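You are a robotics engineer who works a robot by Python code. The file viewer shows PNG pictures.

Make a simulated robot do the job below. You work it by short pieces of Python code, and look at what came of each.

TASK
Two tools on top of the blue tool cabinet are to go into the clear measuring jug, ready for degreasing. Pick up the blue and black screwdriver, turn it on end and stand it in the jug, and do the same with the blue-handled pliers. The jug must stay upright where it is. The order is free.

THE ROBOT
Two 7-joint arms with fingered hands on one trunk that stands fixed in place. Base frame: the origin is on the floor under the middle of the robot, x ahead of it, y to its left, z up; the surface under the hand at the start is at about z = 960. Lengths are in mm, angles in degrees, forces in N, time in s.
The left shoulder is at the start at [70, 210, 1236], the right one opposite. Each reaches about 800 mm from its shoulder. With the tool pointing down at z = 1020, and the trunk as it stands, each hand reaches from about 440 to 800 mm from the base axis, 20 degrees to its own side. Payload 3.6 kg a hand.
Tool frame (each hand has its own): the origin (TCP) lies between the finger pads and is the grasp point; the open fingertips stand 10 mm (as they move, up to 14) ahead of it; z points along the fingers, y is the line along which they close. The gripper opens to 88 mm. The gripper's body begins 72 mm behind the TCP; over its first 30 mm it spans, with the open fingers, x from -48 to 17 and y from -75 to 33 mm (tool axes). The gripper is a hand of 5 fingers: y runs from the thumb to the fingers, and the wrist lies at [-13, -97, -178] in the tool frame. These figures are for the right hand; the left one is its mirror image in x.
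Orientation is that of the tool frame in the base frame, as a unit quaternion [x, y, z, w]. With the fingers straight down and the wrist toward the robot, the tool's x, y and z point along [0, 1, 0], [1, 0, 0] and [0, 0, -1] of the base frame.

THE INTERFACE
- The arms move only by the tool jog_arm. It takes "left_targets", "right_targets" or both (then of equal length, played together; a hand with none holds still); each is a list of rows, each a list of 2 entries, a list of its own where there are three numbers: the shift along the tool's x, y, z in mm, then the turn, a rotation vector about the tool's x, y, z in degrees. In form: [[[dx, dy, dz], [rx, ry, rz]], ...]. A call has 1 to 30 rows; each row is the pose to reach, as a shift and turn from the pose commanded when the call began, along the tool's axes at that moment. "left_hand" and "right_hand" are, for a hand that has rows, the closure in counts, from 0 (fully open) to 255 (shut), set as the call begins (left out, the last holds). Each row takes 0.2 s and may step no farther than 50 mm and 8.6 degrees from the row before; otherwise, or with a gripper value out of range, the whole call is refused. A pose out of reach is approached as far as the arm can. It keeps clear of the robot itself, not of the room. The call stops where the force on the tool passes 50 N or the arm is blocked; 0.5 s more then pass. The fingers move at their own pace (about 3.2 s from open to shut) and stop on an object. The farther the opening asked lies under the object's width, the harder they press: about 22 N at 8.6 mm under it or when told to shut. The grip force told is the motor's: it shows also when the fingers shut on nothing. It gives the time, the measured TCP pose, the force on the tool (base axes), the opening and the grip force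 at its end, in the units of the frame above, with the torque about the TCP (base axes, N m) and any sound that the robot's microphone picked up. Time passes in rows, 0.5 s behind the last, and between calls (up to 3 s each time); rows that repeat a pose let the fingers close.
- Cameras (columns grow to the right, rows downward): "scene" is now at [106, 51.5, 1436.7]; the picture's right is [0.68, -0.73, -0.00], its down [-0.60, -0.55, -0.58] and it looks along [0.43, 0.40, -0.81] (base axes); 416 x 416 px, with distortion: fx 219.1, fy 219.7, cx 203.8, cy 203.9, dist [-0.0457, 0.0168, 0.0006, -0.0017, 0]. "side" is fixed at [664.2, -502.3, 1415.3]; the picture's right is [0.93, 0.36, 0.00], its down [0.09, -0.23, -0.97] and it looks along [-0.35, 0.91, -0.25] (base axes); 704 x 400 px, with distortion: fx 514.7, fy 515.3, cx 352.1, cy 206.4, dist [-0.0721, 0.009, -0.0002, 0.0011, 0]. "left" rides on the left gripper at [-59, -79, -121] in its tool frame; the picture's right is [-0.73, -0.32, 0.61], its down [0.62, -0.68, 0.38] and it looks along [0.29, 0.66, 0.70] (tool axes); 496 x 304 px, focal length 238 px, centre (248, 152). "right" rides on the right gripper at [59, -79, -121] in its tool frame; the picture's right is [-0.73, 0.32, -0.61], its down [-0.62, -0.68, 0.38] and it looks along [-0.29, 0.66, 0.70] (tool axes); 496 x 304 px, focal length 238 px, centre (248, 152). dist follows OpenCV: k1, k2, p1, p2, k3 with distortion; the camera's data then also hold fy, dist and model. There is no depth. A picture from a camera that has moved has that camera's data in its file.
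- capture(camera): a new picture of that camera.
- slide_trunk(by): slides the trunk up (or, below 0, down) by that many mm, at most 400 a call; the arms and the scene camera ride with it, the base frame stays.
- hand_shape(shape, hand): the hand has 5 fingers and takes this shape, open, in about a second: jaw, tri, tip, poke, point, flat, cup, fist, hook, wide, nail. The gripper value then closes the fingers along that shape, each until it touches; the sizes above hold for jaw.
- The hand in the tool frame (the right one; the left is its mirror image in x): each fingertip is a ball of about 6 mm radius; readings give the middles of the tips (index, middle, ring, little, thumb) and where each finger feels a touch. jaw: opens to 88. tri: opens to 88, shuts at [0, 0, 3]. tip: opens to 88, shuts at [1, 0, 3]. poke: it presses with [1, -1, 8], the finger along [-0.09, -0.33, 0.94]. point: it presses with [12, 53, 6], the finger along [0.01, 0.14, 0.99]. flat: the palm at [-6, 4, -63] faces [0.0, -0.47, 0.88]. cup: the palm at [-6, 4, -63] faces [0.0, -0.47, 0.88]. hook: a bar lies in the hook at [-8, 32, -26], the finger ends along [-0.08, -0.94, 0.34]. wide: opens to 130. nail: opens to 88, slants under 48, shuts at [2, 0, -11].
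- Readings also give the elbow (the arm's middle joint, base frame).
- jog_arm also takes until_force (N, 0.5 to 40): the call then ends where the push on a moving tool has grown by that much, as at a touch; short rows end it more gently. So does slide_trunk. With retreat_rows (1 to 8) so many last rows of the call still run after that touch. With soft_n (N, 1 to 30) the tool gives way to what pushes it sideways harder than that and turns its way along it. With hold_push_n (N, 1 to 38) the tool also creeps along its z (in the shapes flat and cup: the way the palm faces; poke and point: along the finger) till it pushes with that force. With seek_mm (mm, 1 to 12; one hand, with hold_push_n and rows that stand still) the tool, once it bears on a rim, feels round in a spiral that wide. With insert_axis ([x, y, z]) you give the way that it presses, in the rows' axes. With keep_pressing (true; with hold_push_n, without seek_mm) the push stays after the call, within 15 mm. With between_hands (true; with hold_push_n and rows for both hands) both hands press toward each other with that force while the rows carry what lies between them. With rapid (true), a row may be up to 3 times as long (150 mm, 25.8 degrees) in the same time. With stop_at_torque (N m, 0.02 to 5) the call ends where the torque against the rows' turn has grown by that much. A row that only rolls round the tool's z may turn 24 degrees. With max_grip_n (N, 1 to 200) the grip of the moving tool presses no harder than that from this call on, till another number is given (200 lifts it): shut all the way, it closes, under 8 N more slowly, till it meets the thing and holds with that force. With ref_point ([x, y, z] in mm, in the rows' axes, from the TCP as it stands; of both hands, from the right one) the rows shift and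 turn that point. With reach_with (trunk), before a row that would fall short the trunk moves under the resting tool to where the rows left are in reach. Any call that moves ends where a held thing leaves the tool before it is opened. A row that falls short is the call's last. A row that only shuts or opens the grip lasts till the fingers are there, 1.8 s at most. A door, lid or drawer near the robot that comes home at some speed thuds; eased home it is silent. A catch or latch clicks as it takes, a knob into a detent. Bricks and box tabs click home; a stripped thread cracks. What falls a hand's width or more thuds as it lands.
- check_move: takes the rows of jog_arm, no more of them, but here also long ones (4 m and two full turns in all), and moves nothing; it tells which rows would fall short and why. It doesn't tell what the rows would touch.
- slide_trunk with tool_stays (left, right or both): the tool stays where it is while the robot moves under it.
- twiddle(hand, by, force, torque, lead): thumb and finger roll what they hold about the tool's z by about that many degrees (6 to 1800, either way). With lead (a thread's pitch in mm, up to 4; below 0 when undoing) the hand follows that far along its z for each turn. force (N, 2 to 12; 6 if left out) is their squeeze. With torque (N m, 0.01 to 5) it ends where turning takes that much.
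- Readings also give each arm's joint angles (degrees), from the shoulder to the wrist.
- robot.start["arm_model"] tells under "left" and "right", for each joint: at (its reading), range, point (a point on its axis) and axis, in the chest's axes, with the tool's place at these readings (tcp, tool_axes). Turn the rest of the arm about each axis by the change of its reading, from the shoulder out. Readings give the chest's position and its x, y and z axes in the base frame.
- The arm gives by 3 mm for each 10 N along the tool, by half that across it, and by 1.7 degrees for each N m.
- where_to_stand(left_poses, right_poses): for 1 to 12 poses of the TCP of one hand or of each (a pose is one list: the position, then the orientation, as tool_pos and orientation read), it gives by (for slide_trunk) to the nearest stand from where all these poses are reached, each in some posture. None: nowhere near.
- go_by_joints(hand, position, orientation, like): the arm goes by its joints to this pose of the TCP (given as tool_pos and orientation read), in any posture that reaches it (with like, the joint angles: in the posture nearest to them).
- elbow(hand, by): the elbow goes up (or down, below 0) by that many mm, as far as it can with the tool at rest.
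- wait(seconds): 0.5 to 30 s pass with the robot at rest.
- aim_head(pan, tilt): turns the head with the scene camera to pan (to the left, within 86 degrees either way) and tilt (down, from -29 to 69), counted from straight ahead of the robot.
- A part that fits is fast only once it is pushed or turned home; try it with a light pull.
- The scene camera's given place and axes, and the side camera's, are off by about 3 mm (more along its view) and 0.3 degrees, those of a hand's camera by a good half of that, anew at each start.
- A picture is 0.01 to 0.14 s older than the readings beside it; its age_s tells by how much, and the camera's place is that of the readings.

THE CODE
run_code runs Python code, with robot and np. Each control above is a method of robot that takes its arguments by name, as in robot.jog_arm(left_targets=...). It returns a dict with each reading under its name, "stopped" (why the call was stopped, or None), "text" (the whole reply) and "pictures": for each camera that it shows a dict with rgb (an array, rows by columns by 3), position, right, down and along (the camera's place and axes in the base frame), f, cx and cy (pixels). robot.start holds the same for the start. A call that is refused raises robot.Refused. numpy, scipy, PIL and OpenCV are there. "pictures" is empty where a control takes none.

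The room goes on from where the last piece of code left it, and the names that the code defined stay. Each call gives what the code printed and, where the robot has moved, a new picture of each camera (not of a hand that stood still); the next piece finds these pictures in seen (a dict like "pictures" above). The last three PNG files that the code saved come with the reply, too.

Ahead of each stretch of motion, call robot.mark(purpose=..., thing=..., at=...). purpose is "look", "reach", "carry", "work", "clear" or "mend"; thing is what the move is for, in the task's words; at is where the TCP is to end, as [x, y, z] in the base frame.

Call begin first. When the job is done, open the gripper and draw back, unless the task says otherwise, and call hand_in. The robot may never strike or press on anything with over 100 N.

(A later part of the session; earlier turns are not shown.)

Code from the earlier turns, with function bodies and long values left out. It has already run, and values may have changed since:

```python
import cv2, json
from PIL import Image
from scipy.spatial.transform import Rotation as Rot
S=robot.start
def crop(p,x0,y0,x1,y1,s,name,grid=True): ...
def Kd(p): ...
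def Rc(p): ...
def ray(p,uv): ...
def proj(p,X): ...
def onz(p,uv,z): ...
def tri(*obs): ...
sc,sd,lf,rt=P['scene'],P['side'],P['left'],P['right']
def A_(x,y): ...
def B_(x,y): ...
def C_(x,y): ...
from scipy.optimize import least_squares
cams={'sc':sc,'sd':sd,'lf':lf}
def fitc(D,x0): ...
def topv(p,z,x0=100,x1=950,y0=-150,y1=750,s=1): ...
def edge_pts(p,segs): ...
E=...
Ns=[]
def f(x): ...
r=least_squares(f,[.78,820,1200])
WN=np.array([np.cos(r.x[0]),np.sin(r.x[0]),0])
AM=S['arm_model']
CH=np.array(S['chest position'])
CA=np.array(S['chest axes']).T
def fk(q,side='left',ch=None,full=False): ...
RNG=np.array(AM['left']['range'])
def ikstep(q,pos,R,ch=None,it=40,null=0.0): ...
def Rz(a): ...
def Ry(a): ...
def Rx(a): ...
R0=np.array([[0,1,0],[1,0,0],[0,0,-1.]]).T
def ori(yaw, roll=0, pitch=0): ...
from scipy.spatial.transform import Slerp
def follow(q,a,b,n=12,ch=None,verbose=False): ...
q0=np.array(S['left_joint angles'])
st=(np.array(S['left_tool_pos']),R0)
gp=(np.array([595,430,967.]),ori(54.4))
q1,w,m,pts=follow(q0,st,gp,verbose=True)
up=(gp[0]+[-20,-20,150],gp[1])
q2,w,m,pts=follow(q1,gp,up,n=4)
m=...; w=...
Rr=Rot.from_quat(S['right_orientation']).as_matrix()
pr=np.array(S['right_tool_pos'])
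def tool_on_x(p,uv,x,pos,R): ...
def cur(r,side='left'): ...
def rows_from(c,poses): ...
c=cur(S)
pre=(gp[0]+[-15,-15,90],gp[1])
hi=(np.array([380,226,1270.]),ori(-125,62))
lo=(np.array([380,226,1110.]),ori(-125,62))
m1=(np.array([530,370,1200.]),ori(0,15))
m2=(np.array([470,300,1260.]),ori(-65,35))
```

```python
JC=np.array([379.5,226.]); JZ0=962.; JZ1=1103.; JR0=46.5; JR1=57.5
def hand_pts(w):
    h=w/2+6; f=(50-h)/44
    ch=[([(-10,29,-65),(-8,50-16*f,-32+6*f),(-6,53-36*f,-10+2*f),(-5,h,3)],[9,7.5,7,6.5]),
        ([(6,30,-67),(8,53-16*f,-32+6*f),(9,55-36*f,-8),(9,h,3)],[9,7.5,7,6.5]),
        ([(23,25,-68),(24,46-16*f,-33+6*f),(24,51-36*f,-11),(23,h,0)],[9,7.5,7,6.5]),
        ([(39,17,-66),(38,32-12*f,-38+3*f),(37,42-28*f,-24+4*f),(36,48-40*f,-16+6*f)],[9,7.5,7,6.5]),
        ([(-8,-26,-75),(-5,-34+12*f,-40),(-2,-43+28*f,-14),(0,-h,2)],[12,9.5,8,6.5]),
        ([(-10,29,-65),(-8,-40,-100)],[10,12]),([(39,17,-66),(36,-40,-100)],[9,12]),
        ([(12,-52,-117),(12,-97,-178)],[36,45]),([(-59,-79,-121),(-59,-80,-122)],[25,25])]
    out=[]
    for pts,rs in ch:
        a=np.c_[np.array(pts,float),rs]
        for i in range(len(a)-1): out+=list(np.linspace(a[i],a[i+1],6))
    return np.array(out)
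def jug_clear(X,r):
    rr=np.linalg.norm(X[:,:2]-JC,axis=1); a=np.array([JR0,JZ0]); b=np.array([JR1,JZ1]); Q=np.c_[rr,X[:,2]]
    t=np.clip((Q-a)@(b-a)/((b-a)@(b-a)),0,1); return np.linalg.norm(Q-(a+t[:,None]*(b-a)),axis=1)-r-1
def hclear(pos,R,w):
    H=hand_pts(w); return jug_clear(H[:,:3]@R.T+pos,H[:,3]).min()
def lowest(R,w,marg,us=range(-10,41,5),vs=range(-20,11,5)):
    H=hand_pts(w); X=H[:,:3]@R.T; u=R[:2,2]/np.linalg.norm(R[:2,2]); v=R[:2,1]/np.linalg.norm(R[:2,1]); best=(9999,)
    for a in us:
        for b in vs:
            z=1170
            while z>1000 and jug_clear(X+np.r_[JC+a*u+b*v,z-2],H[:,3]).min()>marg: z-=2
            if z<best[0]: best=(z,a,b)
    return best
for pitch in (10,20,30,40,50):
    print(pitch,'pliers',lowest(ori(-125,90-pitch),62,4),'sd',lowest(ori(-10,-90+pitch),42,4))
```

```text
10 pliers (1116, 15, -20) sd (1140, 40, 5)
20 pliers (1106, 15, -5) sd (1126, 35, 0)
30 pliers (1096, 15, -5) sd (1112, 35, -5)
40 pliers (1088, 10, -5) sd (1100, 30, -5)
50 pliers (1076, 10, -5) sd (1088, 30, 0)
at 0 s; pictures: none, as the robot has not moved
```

```python
from scipy.interpolate import CubicSpline, PchipInterpolator
from scipy.spatial.transform import RotationSpline
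def path(wps,vmax=38,wmax=7.5,ramp=3):
    Ps=np.array([w[0] for w in wps],float); Rs=Rot.from_matrix([w[1] for w in wps])
    d=[max(np.linalg.norm(Ps[i+1]-Ps[i])/vmax,np.degrees((Rs[i].inv()*Rs[i+1]).magnitude())/wmax,1e-3) for i in range(len(wps)-1)]
    t=np.r_[0,np.cumsum(d)]; fp=PchipInterpolator(t,Ps); fr=RotationSpline(t,Rs) if len(wps)>2 else Slerp(t,Rs)
    tt=np.linspace(0,t[-1],400); pp=fp(tt); rr=fr(tt)
    s=np.r_[0,np.cumsum(np.maximum(np.linalg.norm(np.diff(pp,axis=0),axis=1)/vmax,np.degrees((rr[:-1].inv()*rr[1:]).magnitude())/wmax))]
    n=1
    while True:
        k=np.arange(n); v=np.minimum(1,np.minimum(k+1,n-k)/ramp)
        if v.sum()>=s[-1]: break
        n+=1
    ts=np.clip(np.interp(np.cumsum(v)/v.sum()*s[-1],s,tt),0,t[-1])
    return [(fp(x),fr(x).as_matrix()) for x in ts]
last=S
def show(r):
    for k in r:
        if k.startswith('left') or k in('stopped','time_s','chest position') or 'sound' in k: print(k,r[k])
def go(wps,vmax=38,wmax=7.5,ramp=3,**kw):
    global last
    c=cur(last); ps=path([c]+wps,vmax,wmax,ramp); print(len(ps),'rows')
    last=robot.jog_arm(left_targets=rows_from(c,ps),**kw); print(last['text']); return last
Rg=ori(54.4,-10,0)
print(Rg)
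for pt in (-2,2): print(pt,(np.array([[-5,32,3],[9,32,3],[23,32,0],[0,-32,2]])@ori(54.4,-10,pt).T)[:,2])
Rg=ori(54.4,-10,-2)
G=np.array([601.9,424.7,969.])
pre=(G+[-8,-8,55],Rg)
robot.mark(purpose='reach',thing='blue-handled pliers',at=G.tolist())
r=go([(np.array([560,400,1130.]),ori(46,-8,-2)),pre],left_hand=62)
```

```text
[[-0.801  0.582  0.141]
 [ 0.573  0.813 -0.101]
 [-0.174  0.    -0.985]]
-2 [-0.985 -3.416 -2.894 -3.068]
2 [-3.184 -5.615 -5.094 -0.869]
14 rows
time_s: 3.4
left_tool_pos: [593.5, 413.3, 1022.9]
left_orientation: [0.305, 0.948, -0.011, 0.091]
left_ft_force: [0.4, 0.0, -0.1]
left_wrist_torque: [-0.03, 0.05, 0.0]
left_grip_width: 67.1
left_grasp_force: 0.0
left_shape: jaw
left_fingertips: [[-5.4, 39.1, 3.1], [8.8, 38.6, 3.3], [22.8, 39.6, 0.9], [35.5, 39.9, -11.9], [-0.4, -40.6, 3.2]]
left_joint angles: [-50.3, 135.3, 20.0, 94.4, 67.6, -46.4, 115.7]
left_elbow: [260.3, 418.3, 1357.8]
right_tool_pos: [467.4, 38.7, 1314.6]
right_orientation: [0.707, 0.707, -0.001, 0.0]
right_ft_force: [-0.4, 0.5, 0.1]
right_wrist_torque: [-0.01, 0.02, -0.01]
right_grip_width: 87.6
right_grasp_force: 0.1
right_shape: jaw
right_fingertips: [[5.4, 48.8, 3.0], [-9.5, 50.0, 2.9], [-23.7, 50.2, 0.4], [-36.4, 48.2, -16.0], [0.3, -50.3, 0.5]]
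right_joint angles: [140.7, 12.7, -101.9, 92.0, -76.9, 80.9, -103.2]
right_elbow: [270.3, -250.9, 1469.8]
left joints allow a turn about the tool's z of: [120.0, -60.0]
trunk travel left (down, up): [-771.0, 169.0]
chest position: [3.2, 2.0, 1236.9]
chest axes: [[1.0, 0.0, -0.0027], [0.0, 1.0, -0.0013], [0.0027, 0.0013, 1.0]]
head pan, tilt: [42.8, 54.2]
at 4 s; pictures: scene, left, side
```

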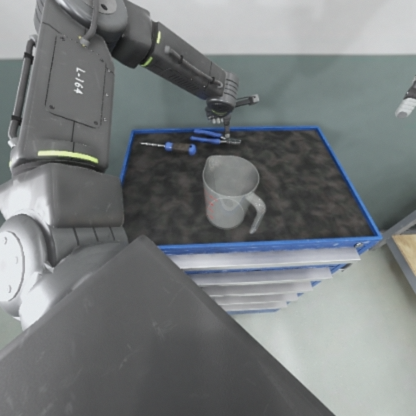

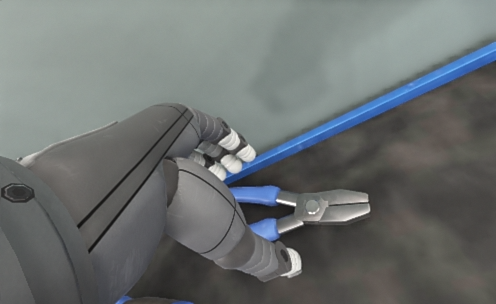

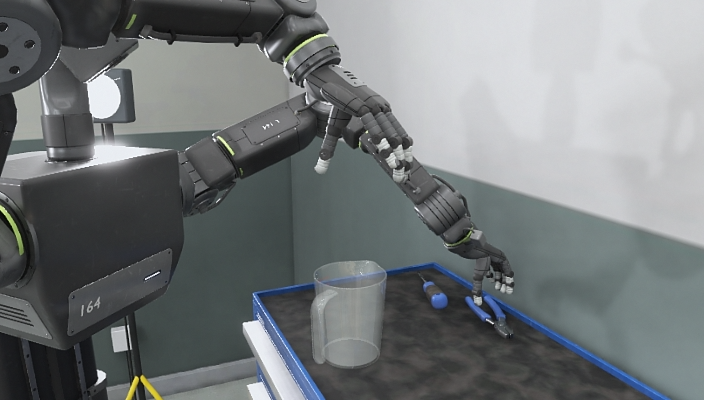

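```python
P1=dict(seen)
P2={k:robot.capture(camera=k)['pictures'][k] for k in ('scene','side','left')}
for k in P2: print(k,np.abs(P2[k]['rgb'].astype(int)-P1[k]['rgb']).mean(), P2[k]['position'])
crop(P2['scene'],170,90,270,165,10,'a.png')
crop(P2['side'],440,250,550,350,9,'b.png')
crop(P2['left'],190,130,390,290,5,'c.png')
```

```text
scene 0.8016672830374754 [ 107.5   51.2 1437. ]
side 0.7993181818181818 [ 664.2 -502.3 1415.3]
left 2.848321661007357 [ 573.8  323.6 1147.9]
at 4 s; pictures: a.png, b.png, c.png
```

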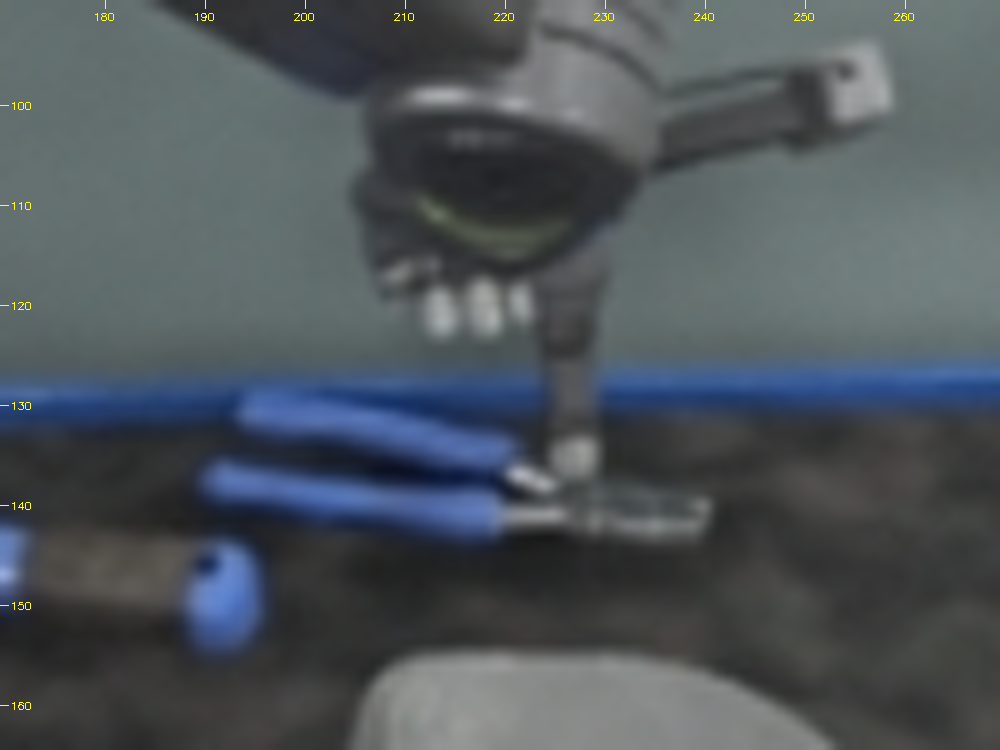

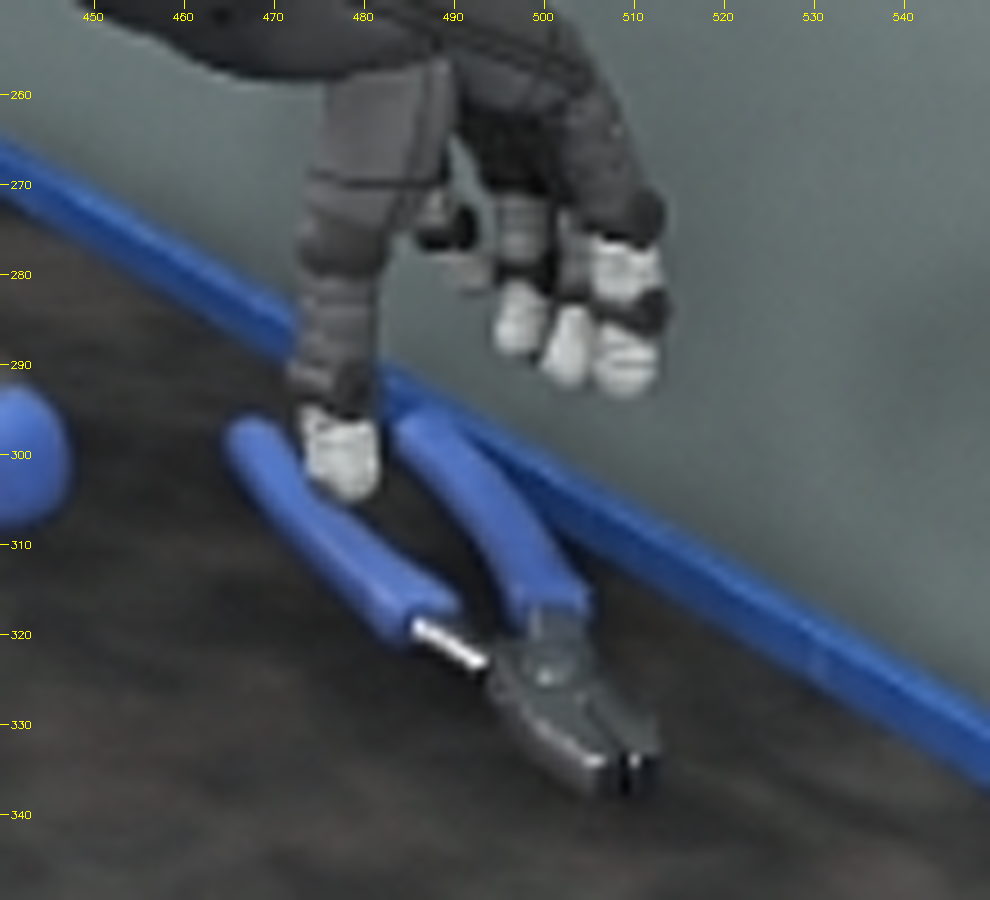

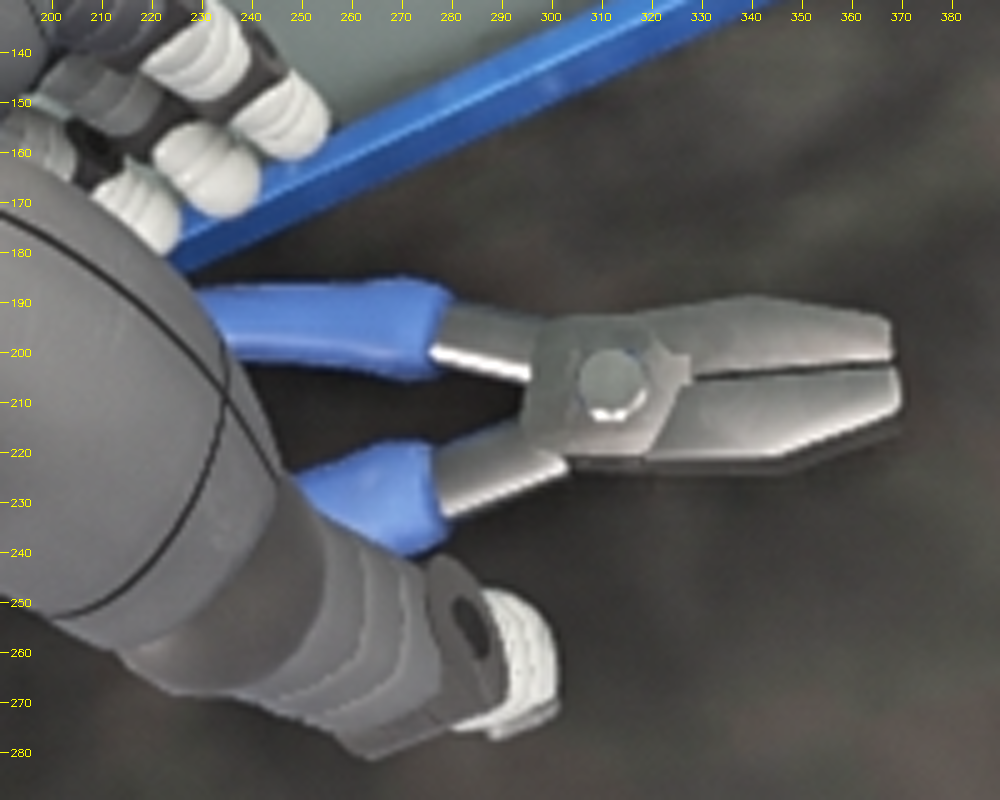

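```python
def mk(x0,y0,s): return lambda x,y:(x0+x/s-.5,y0+y/s-.5)
a2,b2,c2=mk(170,90,10),mk(440,250,9),mk(190,130,5)
sc2,sd2,lf2=P2['scene'],P2['side'],P2['left']
pts2={
'far end':[(sc2,a2(256,410)),(sd2,b2(424,432))],
'near end':[(sc2,a2(220,480)),(sd2,b2(252,441))],
'far collar':[(sc2,a2(514,458)),(sd2,b2(552,616)),(lf2,c2(442,331))],
'near collar':[(sc2,a2(502,513)),(sd2,b2(428,624)),(lf2,c2(440,490))],
'rivet':[(sd2,b2(548,661)),(lf2,c2(611,381))],
'nose':[(sc2,a2(708,516)),(sd2,b2(628,768)),(lf2,c2(896,364))]}
for k,v in pts2.items(): print(k,*tri(*v))
p,R=cur(last); T=np.array(last['left_fingertips'])@R.T+p
print(((proj(sc2,T)+.5-[170,90])*10).round().tolist());print(((proj(sd2,T)+.5-[440,250])*9).round().tolist());print(((proj(lf2,T)+.5-[190,130])*5).round().tolist())
Image.fromarray(np.hstack([topv(lf2,968,500,680,350,550,3.5),topv(sd2,966,500,680,350,550,3.5)])).save('a.png')
Image.fromarray(topv(sc2,966,500,680,350,550,3.5)).save('b.png')
```

```text
far end [572.2 523.4 964. ] [[-0.0, -0.8], [-0.7, 1.1]]
near end [535.3 504.8 964.1] [[-0.0, -0.7], [-0.7, 1.0]]
far collar [610.1 434.4 965.8] [[0.4, -0.2], [-0.4, 0.8], [-2.1, -0.4]]
near collar [585.6 419.8 966. ] [[0.3, -0.6], [-0.6, 1.1], [-1.4, 0.1]]
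rivet [612.4 396.9 975.2] [[-0.3, 0.1], [0.1, -0.8]]
nose [630.5 365.5 968. ] [[0.8, -0.6], [-0.9, 1.1], [-3.8, 0.0]]
[[533.0, 288.0], [492.0, 301.0], [449.0, 304.0], [405.0, 281.0], [583.0, 447.0]]
[[625.0, 372.0], [571.0, 363.0], [523.0, 340.0], [473.0, 274.0], [343.0, 471.0]]
[[278.0, 105.0], [213.0, 165.0], [137.0, 210.0], [20.0, 231.0], [476.0, 636.0]]
at 4 s; pictures: a.png, b.png
```

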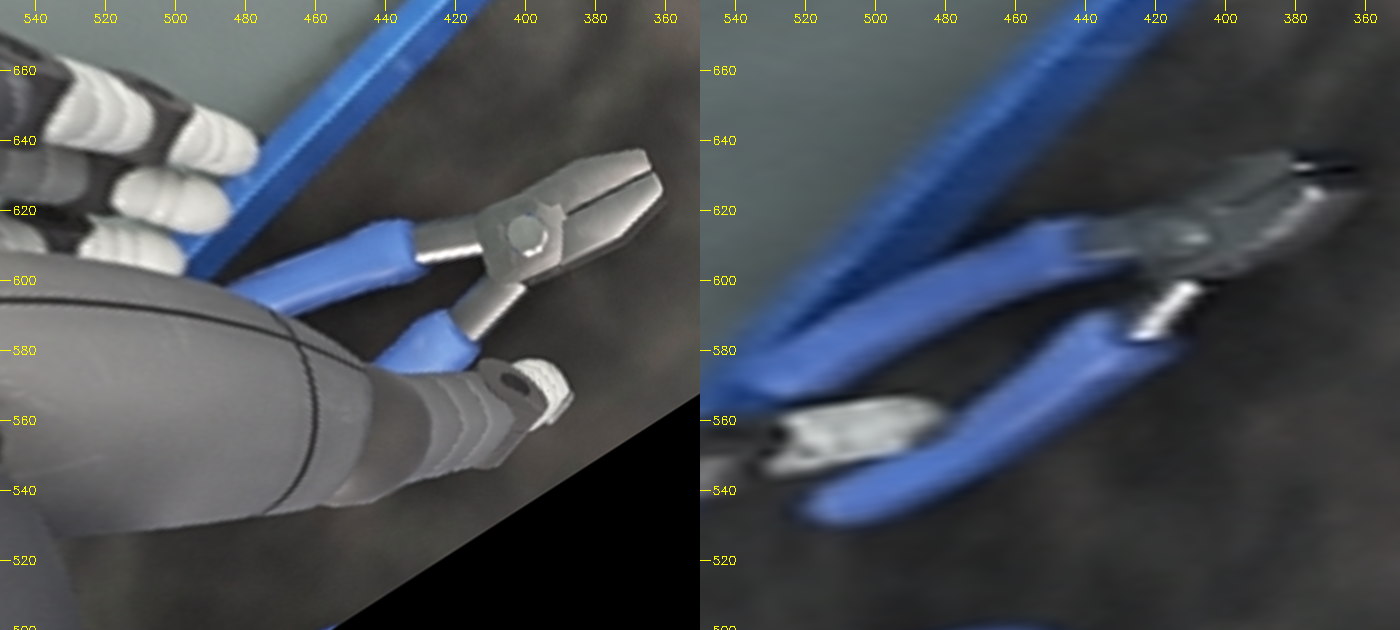

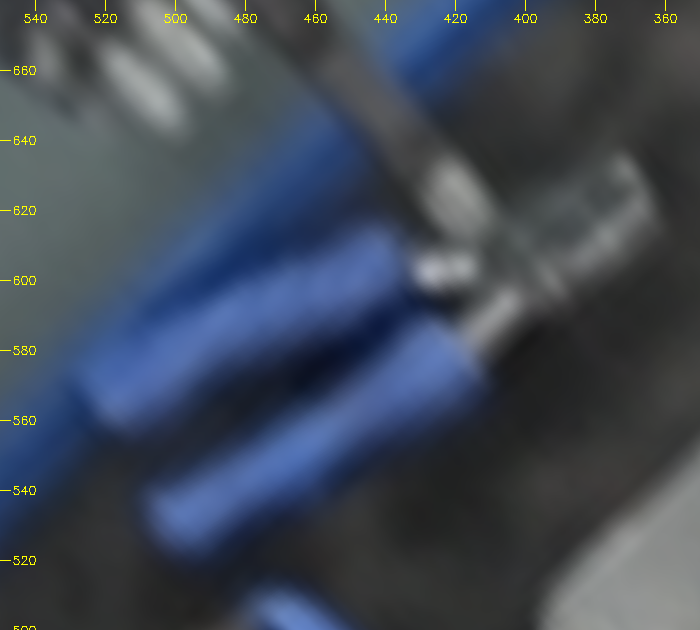

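```python
kind={id(sc):0,id(sc2):0,id(sd):1,id(sd2):1,id(lf):2,id(lf2):2}
def adj(p,o):
    M=Rc(p); M2=Rot.from_rotvec(np.radians(o[3:6])).as_matrix()@M
    q=dict(p); q['position']=p['position']+M.T@o[:3]; q['right'],q['down'],q['along']=M2; return q
feats=[v for k,v in pts.items() if k not in('sd shaft root','sd tip')]+list(pts2.values())+[[(sc,A_(540,277)),(sd,B_(322,83)),(lf,C_(622,368))]]
names=[k for k in pts if k not in('sd shaft root','sd tip')]+list(pts2)+['spout']
known=[(sd2,b2(623,367),T[0]),(sd2,b2(570,358),T[1]),(sd2,b2(521,330),T[2]),(sd2,b2(347,468),T[4]),
       (sc2,a2(486,312),T[1]),(sc2,a2(442,313),T[2]),(sc2,a2(574,455),T[4]),
       (lf2,c2(290,120),T[0]),(lf2,c2(222,178),T[1]),(lf2,c2(145,220),T[2]),(lf2,c2(498,662),T[4])]
X0=np.array([tri(*v)[0] for v in feats])
sig=np.array([[2.5,2.5,4,.3,.3,.3]]*2+[[1.5,1.5,2.5,.2,.2,.2]])
def f(x):
    O=x[:18].reshape(3,6); X=x[18:].reshape(-1,3); r=list((O/sig).ravel())
    for v,Xi in zip(feats,X):
        for p,uv in v: r+=list((proj(adj(p,O[kind[id(p)]]),Xi)[0]-uv)/(1.5 if p is lf2 else .5))
    for p,uv,Xi in known: r+=list((proj(adj(p,O[kind[id(p)]]),Xi)[0]-uv)/(2.5 if p is lf2 else .6))
    return r
rs=least_squares(f,np.r_[np.zeros(18),X0.ravel()],loss='soft_l1'); OFF=rs.x[:18].reshape(3,6); print(OFF,np.std(rs.fun))
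F=dict(zip(names,rs.x[18:].reshape(-1,3)))
for k in F: print(k,F[k].round(1))
def cal(p,k): return adj(p,OFF[{'scene':0,'side':1,'left':2}[k]])
L2=cal(lf2,'left'); D2=cal(sd2,'side'); C2=cal(sc2,'scene')
N=np.array([np.cos(np.radians(45)),np.sin(np.radians(45)),0])
for z in (957,960,963):
    a,b=onz(L2,c2(185,274),z),onz(L2,c2(780,0),z); print('inner foot',z,a@N,b@N, onz(D2,b2(980,785),z)@N,onz(D2,b2(0,195),z)@N,onz(C2,a2(900,405),z)@N)
for z in (966,969,972):
    a,b=onz(L2,c2(330,128),z),onz(L2,c2(620,0),z); print('outer top',z,a@N,b@N, onz(D2,b2(980,720),z)@N,onz(D2,b2(0,140),z)@N,onz(C2,a2(900,366),z)@N)
```

```text
Traceback (most recent call last):
  File "code11", line 6, in <module>
    feats=[v for k,v in pts.items() if k not in('sd shaft root','sd tip')]+list(pts2.values())+[[(sc,A_(540,277)),(sd,B_(322,83)),(lf,C_(622,368))]]
                        ^^^^^^^^^
AttributeError: 'numpy.ndarray' object has no attribute 'items'. Did you mean: 'item'?
at 4 s; pictures: none, as the robot has not moved
```

```python
pts1={
'corner far left':[(sc,A_(80,124)),(sd,B_(577,93)),(lf,C_(30,748))],
'sd hole':[(sc,A_(427,216)),(sd,B_(592,216)),(lf,C_(273,455))],
'sd butt ctr':[(sc,A_(436,235)),(sd,B_(597,243)),(lf,C_(282,452))],
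'sd collar ctr':[(sc,A_(295,217)),(sd,B_(556,187)),(lf,C_(219,575))],
'pl far end':[(sc,A_(534,158)),(sd,B_(792,279)),(lf,C_(193,343))],
'pl near end':[(sc,A_(549,203)),(sd,B_(735,300)),(lf,C_(254,341))],
'pl far collar':[(sc,A_(693,141)),(sd,B_(937,350)),(lf,C_(212,207))],
'pl near collar':[(sc,A_(711,174)),(sd,B_(895,369)),(lf,C_(250,201))],
'pl nose':[(sc,A_(820,140)),(sd,B_(1054,423)),(lf,C_(238,108))],
'spout':[(sc,A_(540,277)),(sd,B_(322,83)),(lf,C_(622,368))]}
feats=list(pts1.values())+list(pts2.values()); names=list(pts1)+list(pts2)
known=[(sd2,b2(623,367),T[0]),(sd2,b2(570,358),T[1]),(sd2,b2(521,330),T[2]),(sd2,b2(347,468),T[4]),
       (sc2,a2(486,312),T[1]),(sc2,a2(442,313),T[2]),(sc2,a2(574,455),T[4]),
       (lf2,c2(290,120),T[0]),(lf2,c2(222,178),T[1]),(lf2,c2(145,220),T[2]),(lf2,c2(498,662),T[4])]
X0=np.array([tri(*v)[0] for v in feats])
sig=np.array([[2.5,2.5,4,.3,.3,.3]]*2+[[1.5,1.5,2.5,.2,.2,.2]])
def f(x):
    O=x[:18].reshape(3,6); X=x[18:].reshape(-1,3); r=list((O/sig).ravel())
    for v,Xi in zip(feats,X):
        for p,uv in v: r+=list((proj(adj(p,O[kind[id(p)]]),Xi)[0]-uv)/(1.5 if p is lf2 else .5))
    for p,uv,Xi in known: r+=list((proj(adj(p,O[kind[id(p)]]),Xi)[0]-uv)/(2.5 if p is lf2 else .6))
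    return r
rs=least_squares(f,np.r_[np.zeros(18),X0.ravel()],loss='soft_l1'); OFF=rs.x[:18].reshape(3,6); print(OFF,np.std(rs.fun))
F=dict(zip(names,rs.x[18:].reshape(-1,3)))
for k in F: print(k,F[k].round(1))
def cal(p,k): return adj(p,OFF[{'scene':0,'side':1,'left':2}[k]])
L2=cal(lf2,'left'); D2=cal(sd2,'side'); C2=cal(sc2,'scene')
N=np.array([np.cos(np.radians(45)),np.sin(np.radians(45)),0])
for z in (957,960,963):
    a,b=onz(L2,c2(185,274),z),onz(L2,c2(780,0),z); print('inner foot',z,np.round([a@N,b@N, onz(D2,b2(980,785),z)@N,onz(D2,b2(0,195),z)@N,onz(C2,a2(900,405),z)@N],1))
for z in (966,969,972):
    a,b=onz(L2,c2(330,128),z),onz(L2,c2(620,0),z); print('outer top',z,np.round([a@N,b@N, onz(D2,b2(980,720),z)@N,onz(D2,b2(0,140),z)@N,onz(C2,a2(900,366),z)@N],1))
```

```text
[[ 0.543 -0.721 -0.717 -0.174 -0.154 -0.069]
 [ 0.02  -0.187 -0.445  0.077  0.016  0.002]
 [-1.038 -1.836  1.945  0.286  0.07  -0.128]] 0.37090230516465084
corner far left [425.7 684.8 966.2]
sd hole [482.8 453.4 989.5]
sd butt ctr [486.4 451.2 976.2]
sd collar ctr [449.3 521.3 972.8]
pl far end [582.1 466.3 965.4]
pl near end [558.4 432.7 965.4]
pl far collar [654.6 406.  968.6]
pl near collar [638.  381.8 968.3]
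pl nose [706.  352.  969.3]
spout [ 392.1  295.8 1103.3]
far end [573.6 520.6 966.2]
near end [536.7 502.2 966.1]
far collar [611.  433.7 967. ]
near collar [586.6 419.6 967.4]
rivet [612.8 400.1 972.5]
nose [631.7 365.5 969. ]
inner foot 957 [781.  780.5 781.2 780.6 780.8]
inner foot 960 [778.8 778.3 776.9 776.3 776.6]
inner foot 963 [776.5 776.  772.5 771.9 772.4]
outer top 966 [792.7 789.8 788.1 790.1 791.4]
outer top 969 [790.2 787.3 783.6 785.6 787.1]
outer top 972 [787.6 784.8 779.2 781.1 782.7]
at 4 s; pictures: none, as the robot has not moved
```

```python
def fview(p,O,a,b,z,s0=-20,s1=180,t0=-45,t1=70,k=6):
    ss=np.arange(s0,s1,1/k); ts=np.arange(t1,t0,-1/k); Sg,Tg=np.meshgrid(ss,ts)
    W=O[None,None,:2]+Sg[...,None]*a[:2]+Tg[...,None]*b[:2]; W=np.concatenate([W,np.full(Sg.shape+(1,),z)],-1)
    uv=proj(p,W.reshape(-1,3)).reshape(*Sg.shape,2).astype(np.float32); im=cv2.remap(p['rgb'],uv[...,0],uv[...,1],cv2.INTER_CUBIC)
    for s in range(s0,s1,10):
        for t in range(int(np.ceil(t0/10))*10,t1,10):
            cv2.circle(im,(int((s-s0)*k),int((t1-t)*k)),1,(255,255,0),-1)
            if s==s0: cv2.putText(im,str(t),(3,int((t1-t)*k)+4),0,.4,(255,255,0))
        cv2.putText(im,str(s),(int((s-s0)*k)-8,12),0,.4,(255,255,0))
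    return im
def frame(e1,e2,n):
    O=(e1+e2)/2; a=n-O; a[2]=0; a/=np.linalg.norm(a); return O,a,np.array([-a[1],a[0],0])
PO,Pa,Pb=frame(F['far end'],F['near end'],F['nose']); print(PO,Pa,Pb)
O1,a1,b1=frame(F['pl far end'],F['pl near end'],F['pl nose'])
Image.fromarray(fview(L2,PO,Pa,Pb,966.5)).save('a.png')
Image.fromarray(fview(cal(lf,'left'),O1,a1,b1,966.5)).save('b.png')
Image.fromarray(fview(D2,PO,Pa,Pb,966.5)).save('c.png')
```

```text
[555.167 511.397 966.123] [ 0.465 -0.886  0.   ] [0.886 0.465 0.   ]
at 4 s; pictures: a.png, b.png, c.png
```

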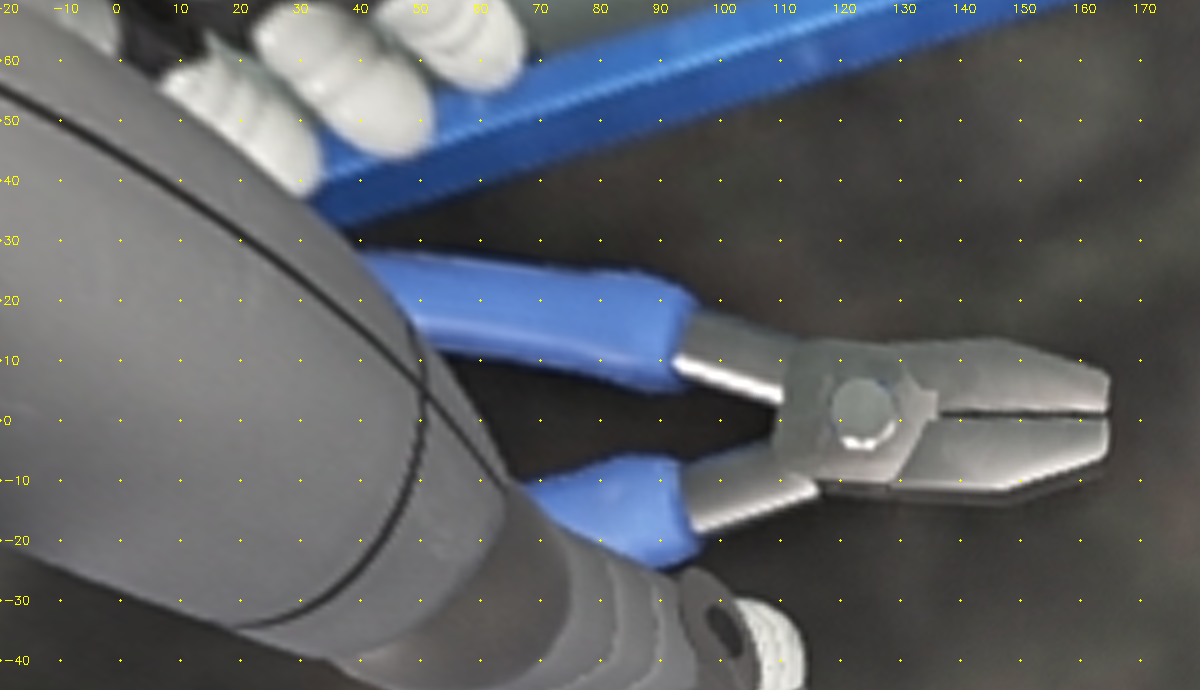

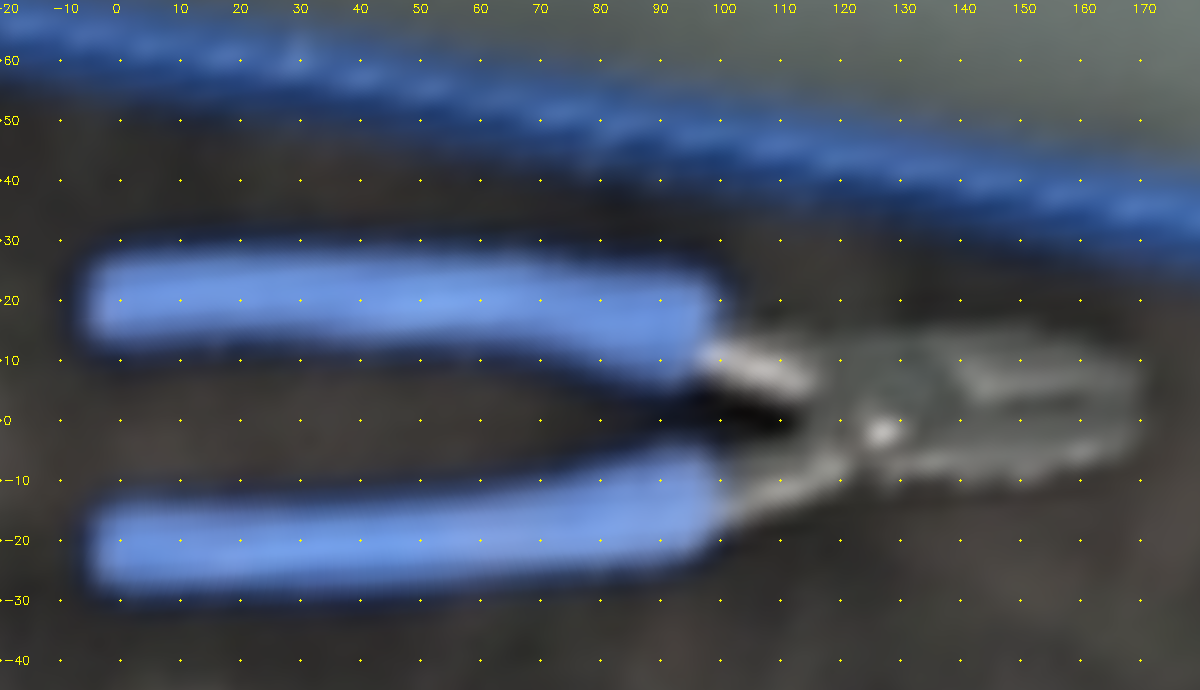

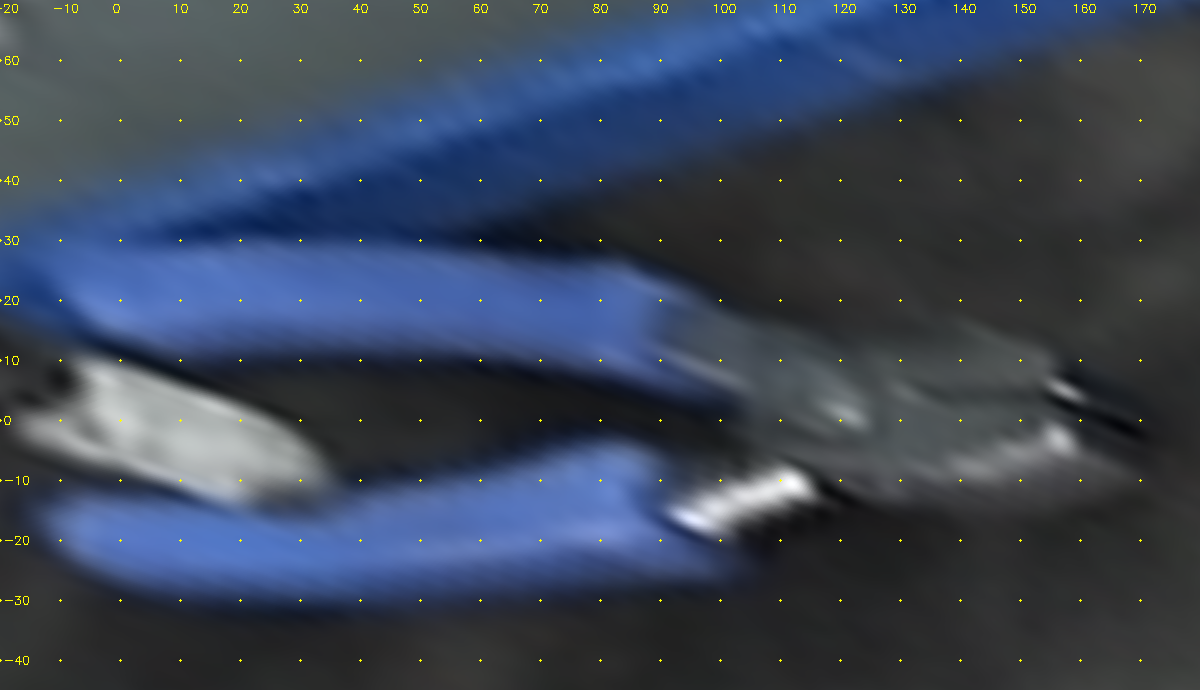

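```python
Rg=ori(27.7,-9,-1)
G=PO+68*Pa-5.8*Pb; G[2]=968.
print(G)
robot.mark(purpose='reach',thing='blue-handled pliers',at=G.round(1).tolist())
r=go([(G+[1,-5,36],ori(31,-9,-1)),(G+[0,0,16],Rg)],vmax=20,wmax=6,ramp=2)
def tips(r=None):
    r=r or last; p,R=cur(r); return np.array(r['left_fingertips'])@R.T+p
def stz(X): X=np.atleast_2d(X); return np.c_[(X-PO)@Pa,(X-PO)@Pb,X[:,2]].round(1)
print(stz(tips()),stz(cur(last)[0]))
def snap():
    return {k:cal(robot.capture(camera=k)['pictures'][k],k) for k in ('scene','side','left')}
P3=snap()
crop(P3['left'],170,70,420,270,4,'a.png'); crop(P3['side'],430,260,540,350,8,'b.png')
```

```text
[581.623 448.487 968.   ]
6 rows
time_s: 6.1
left_tool_pos: [581.7, 450.2, 986.3]
left_orientation: [0.513, 0.855, -0.033, 0.071]
left_ft_force: [0.2, 0.7, 0.9]
left_wrist_torque: [-0.02, 0.04, -0.01]
left_grip_width: 67.1
left_grasp_force: 0.1
left_shape: jaw
left_fingertips: [[-5.4, 39.1, 3.1], [8.8, 38.6, 3.3], [22.8, 39.6, 0.9], [35.5, 39.9, -11.9], [-0.4, -40.6, 3.2]]
left_joint angles: [-51.7, 125.9, 15.2, 89.1, 70.8, -23.0, 81.2]
left_elbow: [233.1, 453.4, 1331.6]
right_tool_pos: [467.7, 38.7, 1314.5]
right_orientation: [0.707, 0.707, -0.001, 0.0]
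right_ft_force: [0.0, 0.4, 0.3]
right_wrist_torque: [-0.02, -0.02, -0.03]
right_grip_width: 87.6
right_grasp_force: 0.1
right_shape: jaw
right_fingertips: [[5.4, 48.8, 3.0], [-9.5, 50.0, 2.9], [-23.7, 50.2, 0.4], [-36.4, 48.2, -16.0], [0.3, -50.3, 0.5]]
right_joint angles: [140.6, 12.7, -101.9, 92.0, -76.9, 80.9, -103.2]
right_elbow: [268.9, -247.9, 1468.2]
left joints allow a turn about the tool's z of: [10.0, -70.0]
trunk travel left (down, up): [-771.0, 169.0]
chest position: [3.2, 2.2, 1236.9]
chest axes: [[1.0, 0.0, -0.0027], [0.0, 1.0, -0.0015], [0.0027, 0.0015, 1.0]]
head pan, tilt: [42.8, 54.2]
[[ 72.   34.2 984.7]
 [ 58.   33.7 982.3]
 [ 43.8  34.6 982.5]
 [ 29.3  34.6 993.2]
 [ 67.7 -45.5 982.5]] [[ 66.5  -4.9 986.3]]
at 6 s; pictures: scene, left, side, a.png, b.png
```

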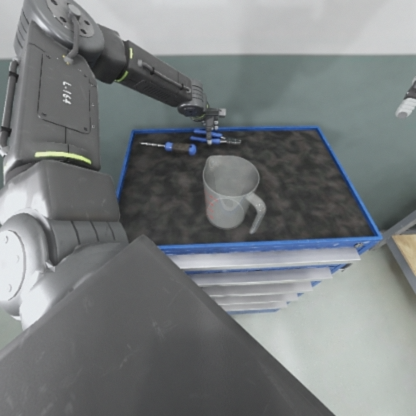

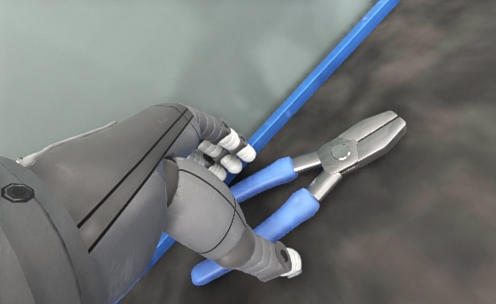

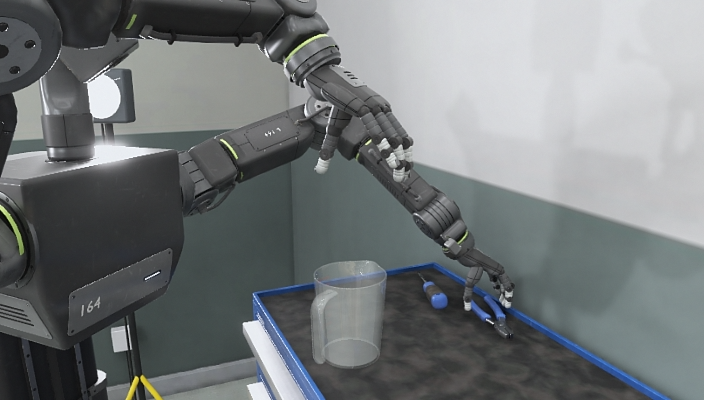

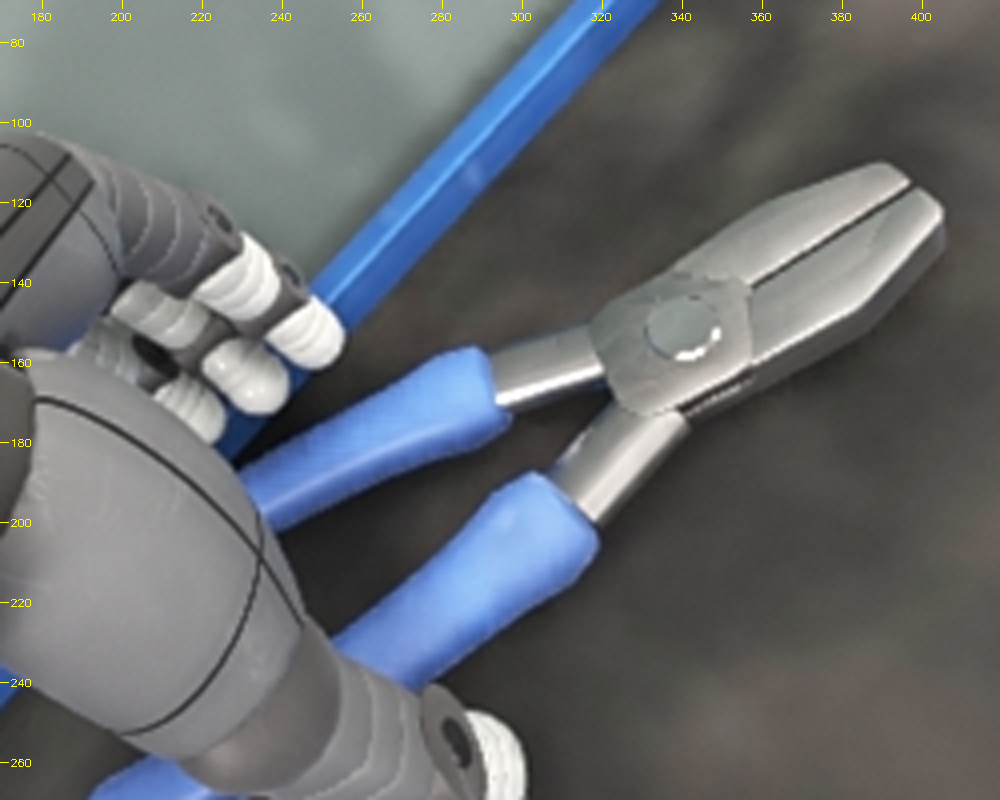

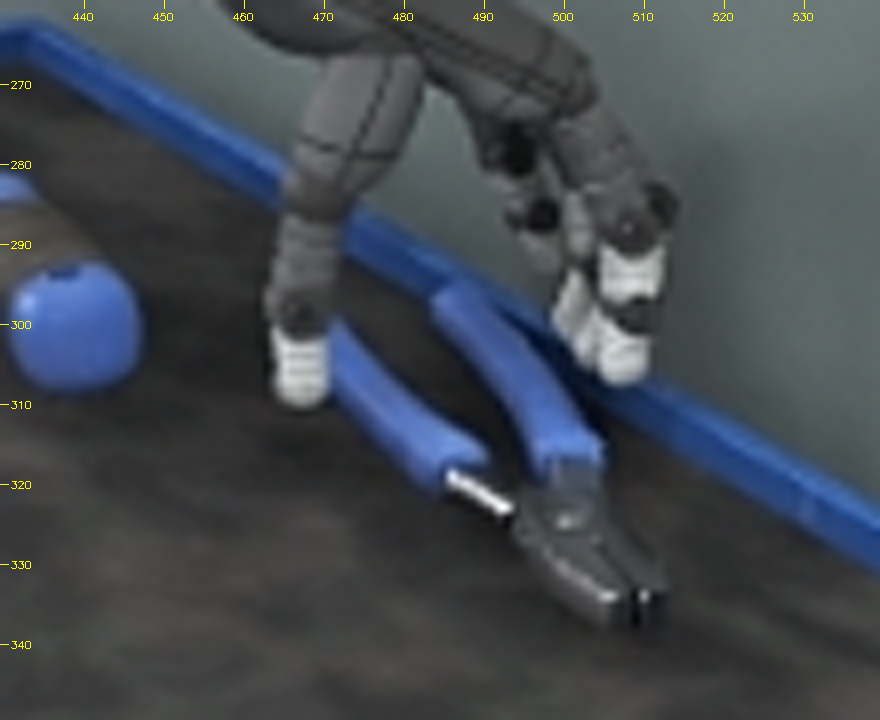

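```python
Image.fromarray(fview(P3['left'],PO,Pa,Pb,966.5)).save('a.png')
c3=mk(170,70,4)
print(tri((P3['left'],c3(682,326)),(L2,c2(611,381)),(D2,b2(548,661))))
print(tri((P3['left'],c3(914,185)),(L2,c2(893,363))))
c=cur(last)
up=(G+[-10,-10,70],Rg)
m1=(np.array([535,405,1140.]),ori(5,15)); m2=(np.array([480,315,1230.]),ori(-60,45))
for yw in (-115,-125,-135):
    hi=(np.array([390,220,1235.]),ori(yw,64)); lo=(np.array([392,220,1095.]),ori(yw,58))
    print(yw,robot.check_move(left_targets=rows_from(c,[(G,Rg),up,m1,m2,hi,lo]))['text'])
print(Rg.T@Pa)
```

```text
(array([612.9, 399.8, 972.9]), [[0.0, 0.5], [0.2, -0.1], [0.1, -0.1]])
(array([630. , 364.6, 974.2]), [[0.1, 0.1], [-0.1, -0.1]])
-115 every row is in reach
left fingertips at the last pose, as now bent (base frame): [[374.0, 184.0, 1089.0], [381.0, 181.0, 1101.0], [385.0, 178.0, 1114.0], [382.0, 179.0, 1132.0], [410.0, 254.0, 1093.0]]
-125 every row is in reach
left fingertips at the last pose, as now bent (base frame): [[368.0, 187.0, 1089.0], [375.0, 183.0, 1101.0], [378.0, 179.0, 1114.0], [375.0, 181.0, 1132.0], [416.0, 250.0, 1093.0]]
-135 every row is in reach
left fingertips at the last pose, as now bent (base frame): [[363.0, 192.0, 1089.0], [369.0, 186.0, 1101.0], [371.0, 182.0, 1114.0], [369.0, 184.0, 1132.0], [421.0, 245.0, 1093.0]]
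[-0.988 -0.003  0.156]
at 6 s; pictures: scene, side, a.png
```

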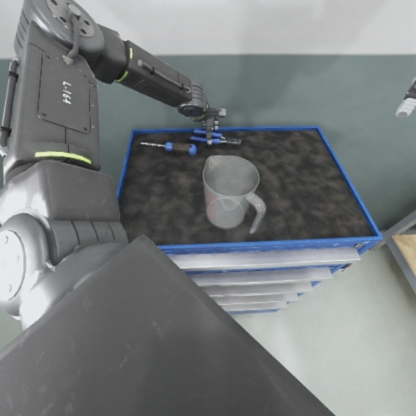

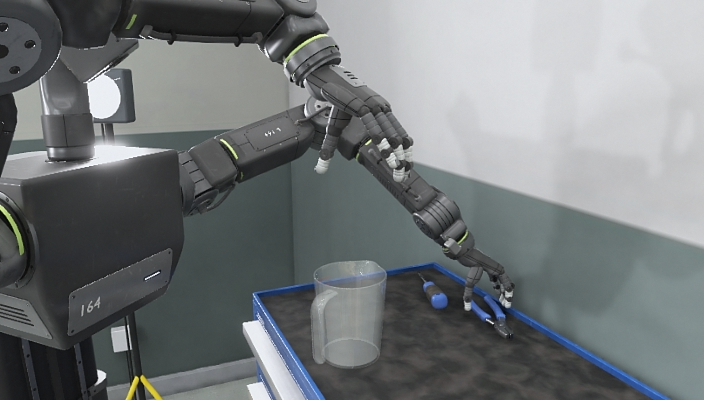

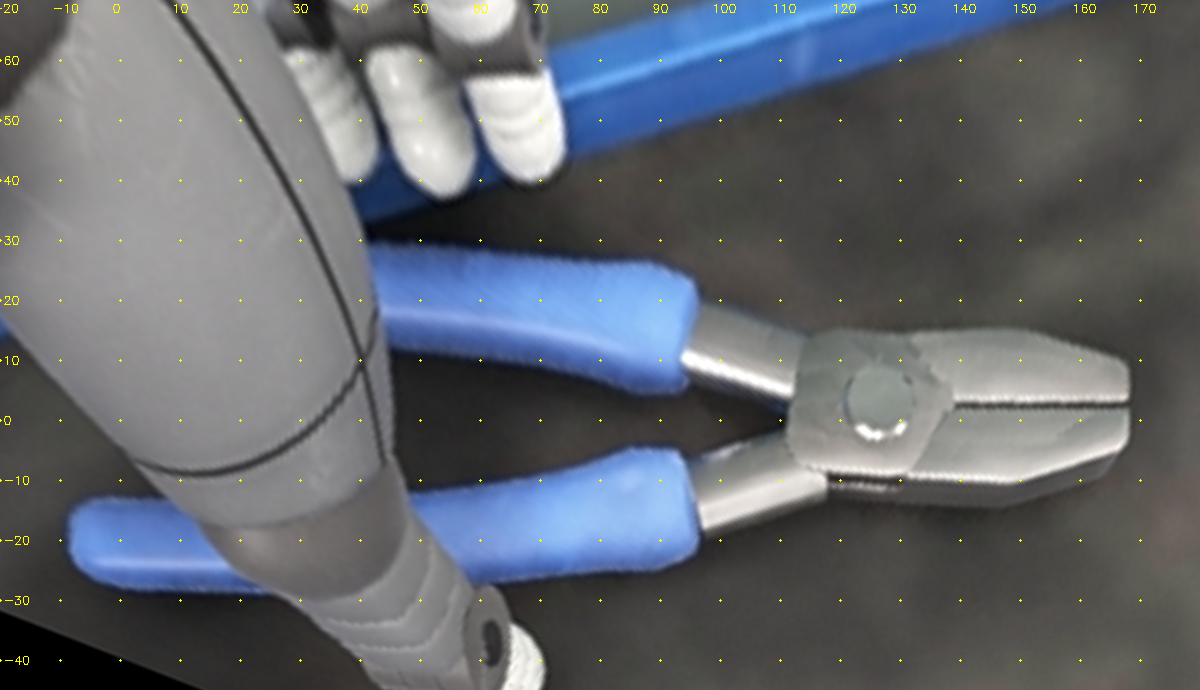

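```python
def brief(r):
    print('\n'.join(l for l in r['text'].split('\n') if not l.startswith(('right_','chest axes','head','trunk travel'))))
def go(wps,vmax=38,wmax=7.5,ramp=3,**kw):
    global last
    c=cur(last); ps=path([c]+wps,vmax,wmax,ramp); print(len(ps),'rows')
    last=robot.jog_arm(left_targets=rows_from(c,ps),**kw); brief(last); return last
def grip(n,rows=1,**kw):
    global last
    last=robot.jog_arm(left_targets=[[[0,0,0],[0,0,0]]]*rows,left_hand=n,**kw); brief(last); return last
G[2]=967.5
r=go([(G,cur(last)[1])],vmax=4,ramp=1,until_force=3)
print(stz(tips()),stz(cur(last)[0]))
P4=snap()
crop(P4['left'],170,70,420,270,4,'a.png'); crop(P4['side'],430,260,540,350,8,'b.png')
```

```text
5 rows
time_s: 7.6
left_tool_pos: [580.9, 448.2, 971.6]
left_orientation: [0.514, 0.855, -0.031, 0.07]
left_ft_force: [0.1, 0.2, 2.5]
left_wrist_torque: [0.08, -0.06, 0.03]
left_grip_width: 67.1
left_grasp_force: 0.0
left_shape: jaw
left_fingertips: [[-5.4, 39.1, 3.1], [8.8, 38.6, 3.3], [22.8, 39.6, 0.9], [35.5, 39.9, -11.9], [-0.4, -40.6, 3.2]]
left_touch: [-, [12.7, 39.2, 10.5], -, -, -]
left_joint angles: [-54.8, 125.6, 16.9, 88.8, 66.0, -22.7, 85.5]
left_elbow: [239.3, 453.1, 1322.3]
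left joints allow a turn about the tool's z of: [10.0, -70.0]
chest position: [2.7, 1.9, 1237.0]
[[ 73.5  32.6 970.1]
 [ 59.5  32.1 967.7]
 [ 45.3  33.  968. ]
 [ 30.8  33.  978.7]
 [ 69.1 -47.1 967.7]] [[ 67.9  -6.6 971.6]]
at 8 s; pictures: scene, left, side, a.png, b.png
```

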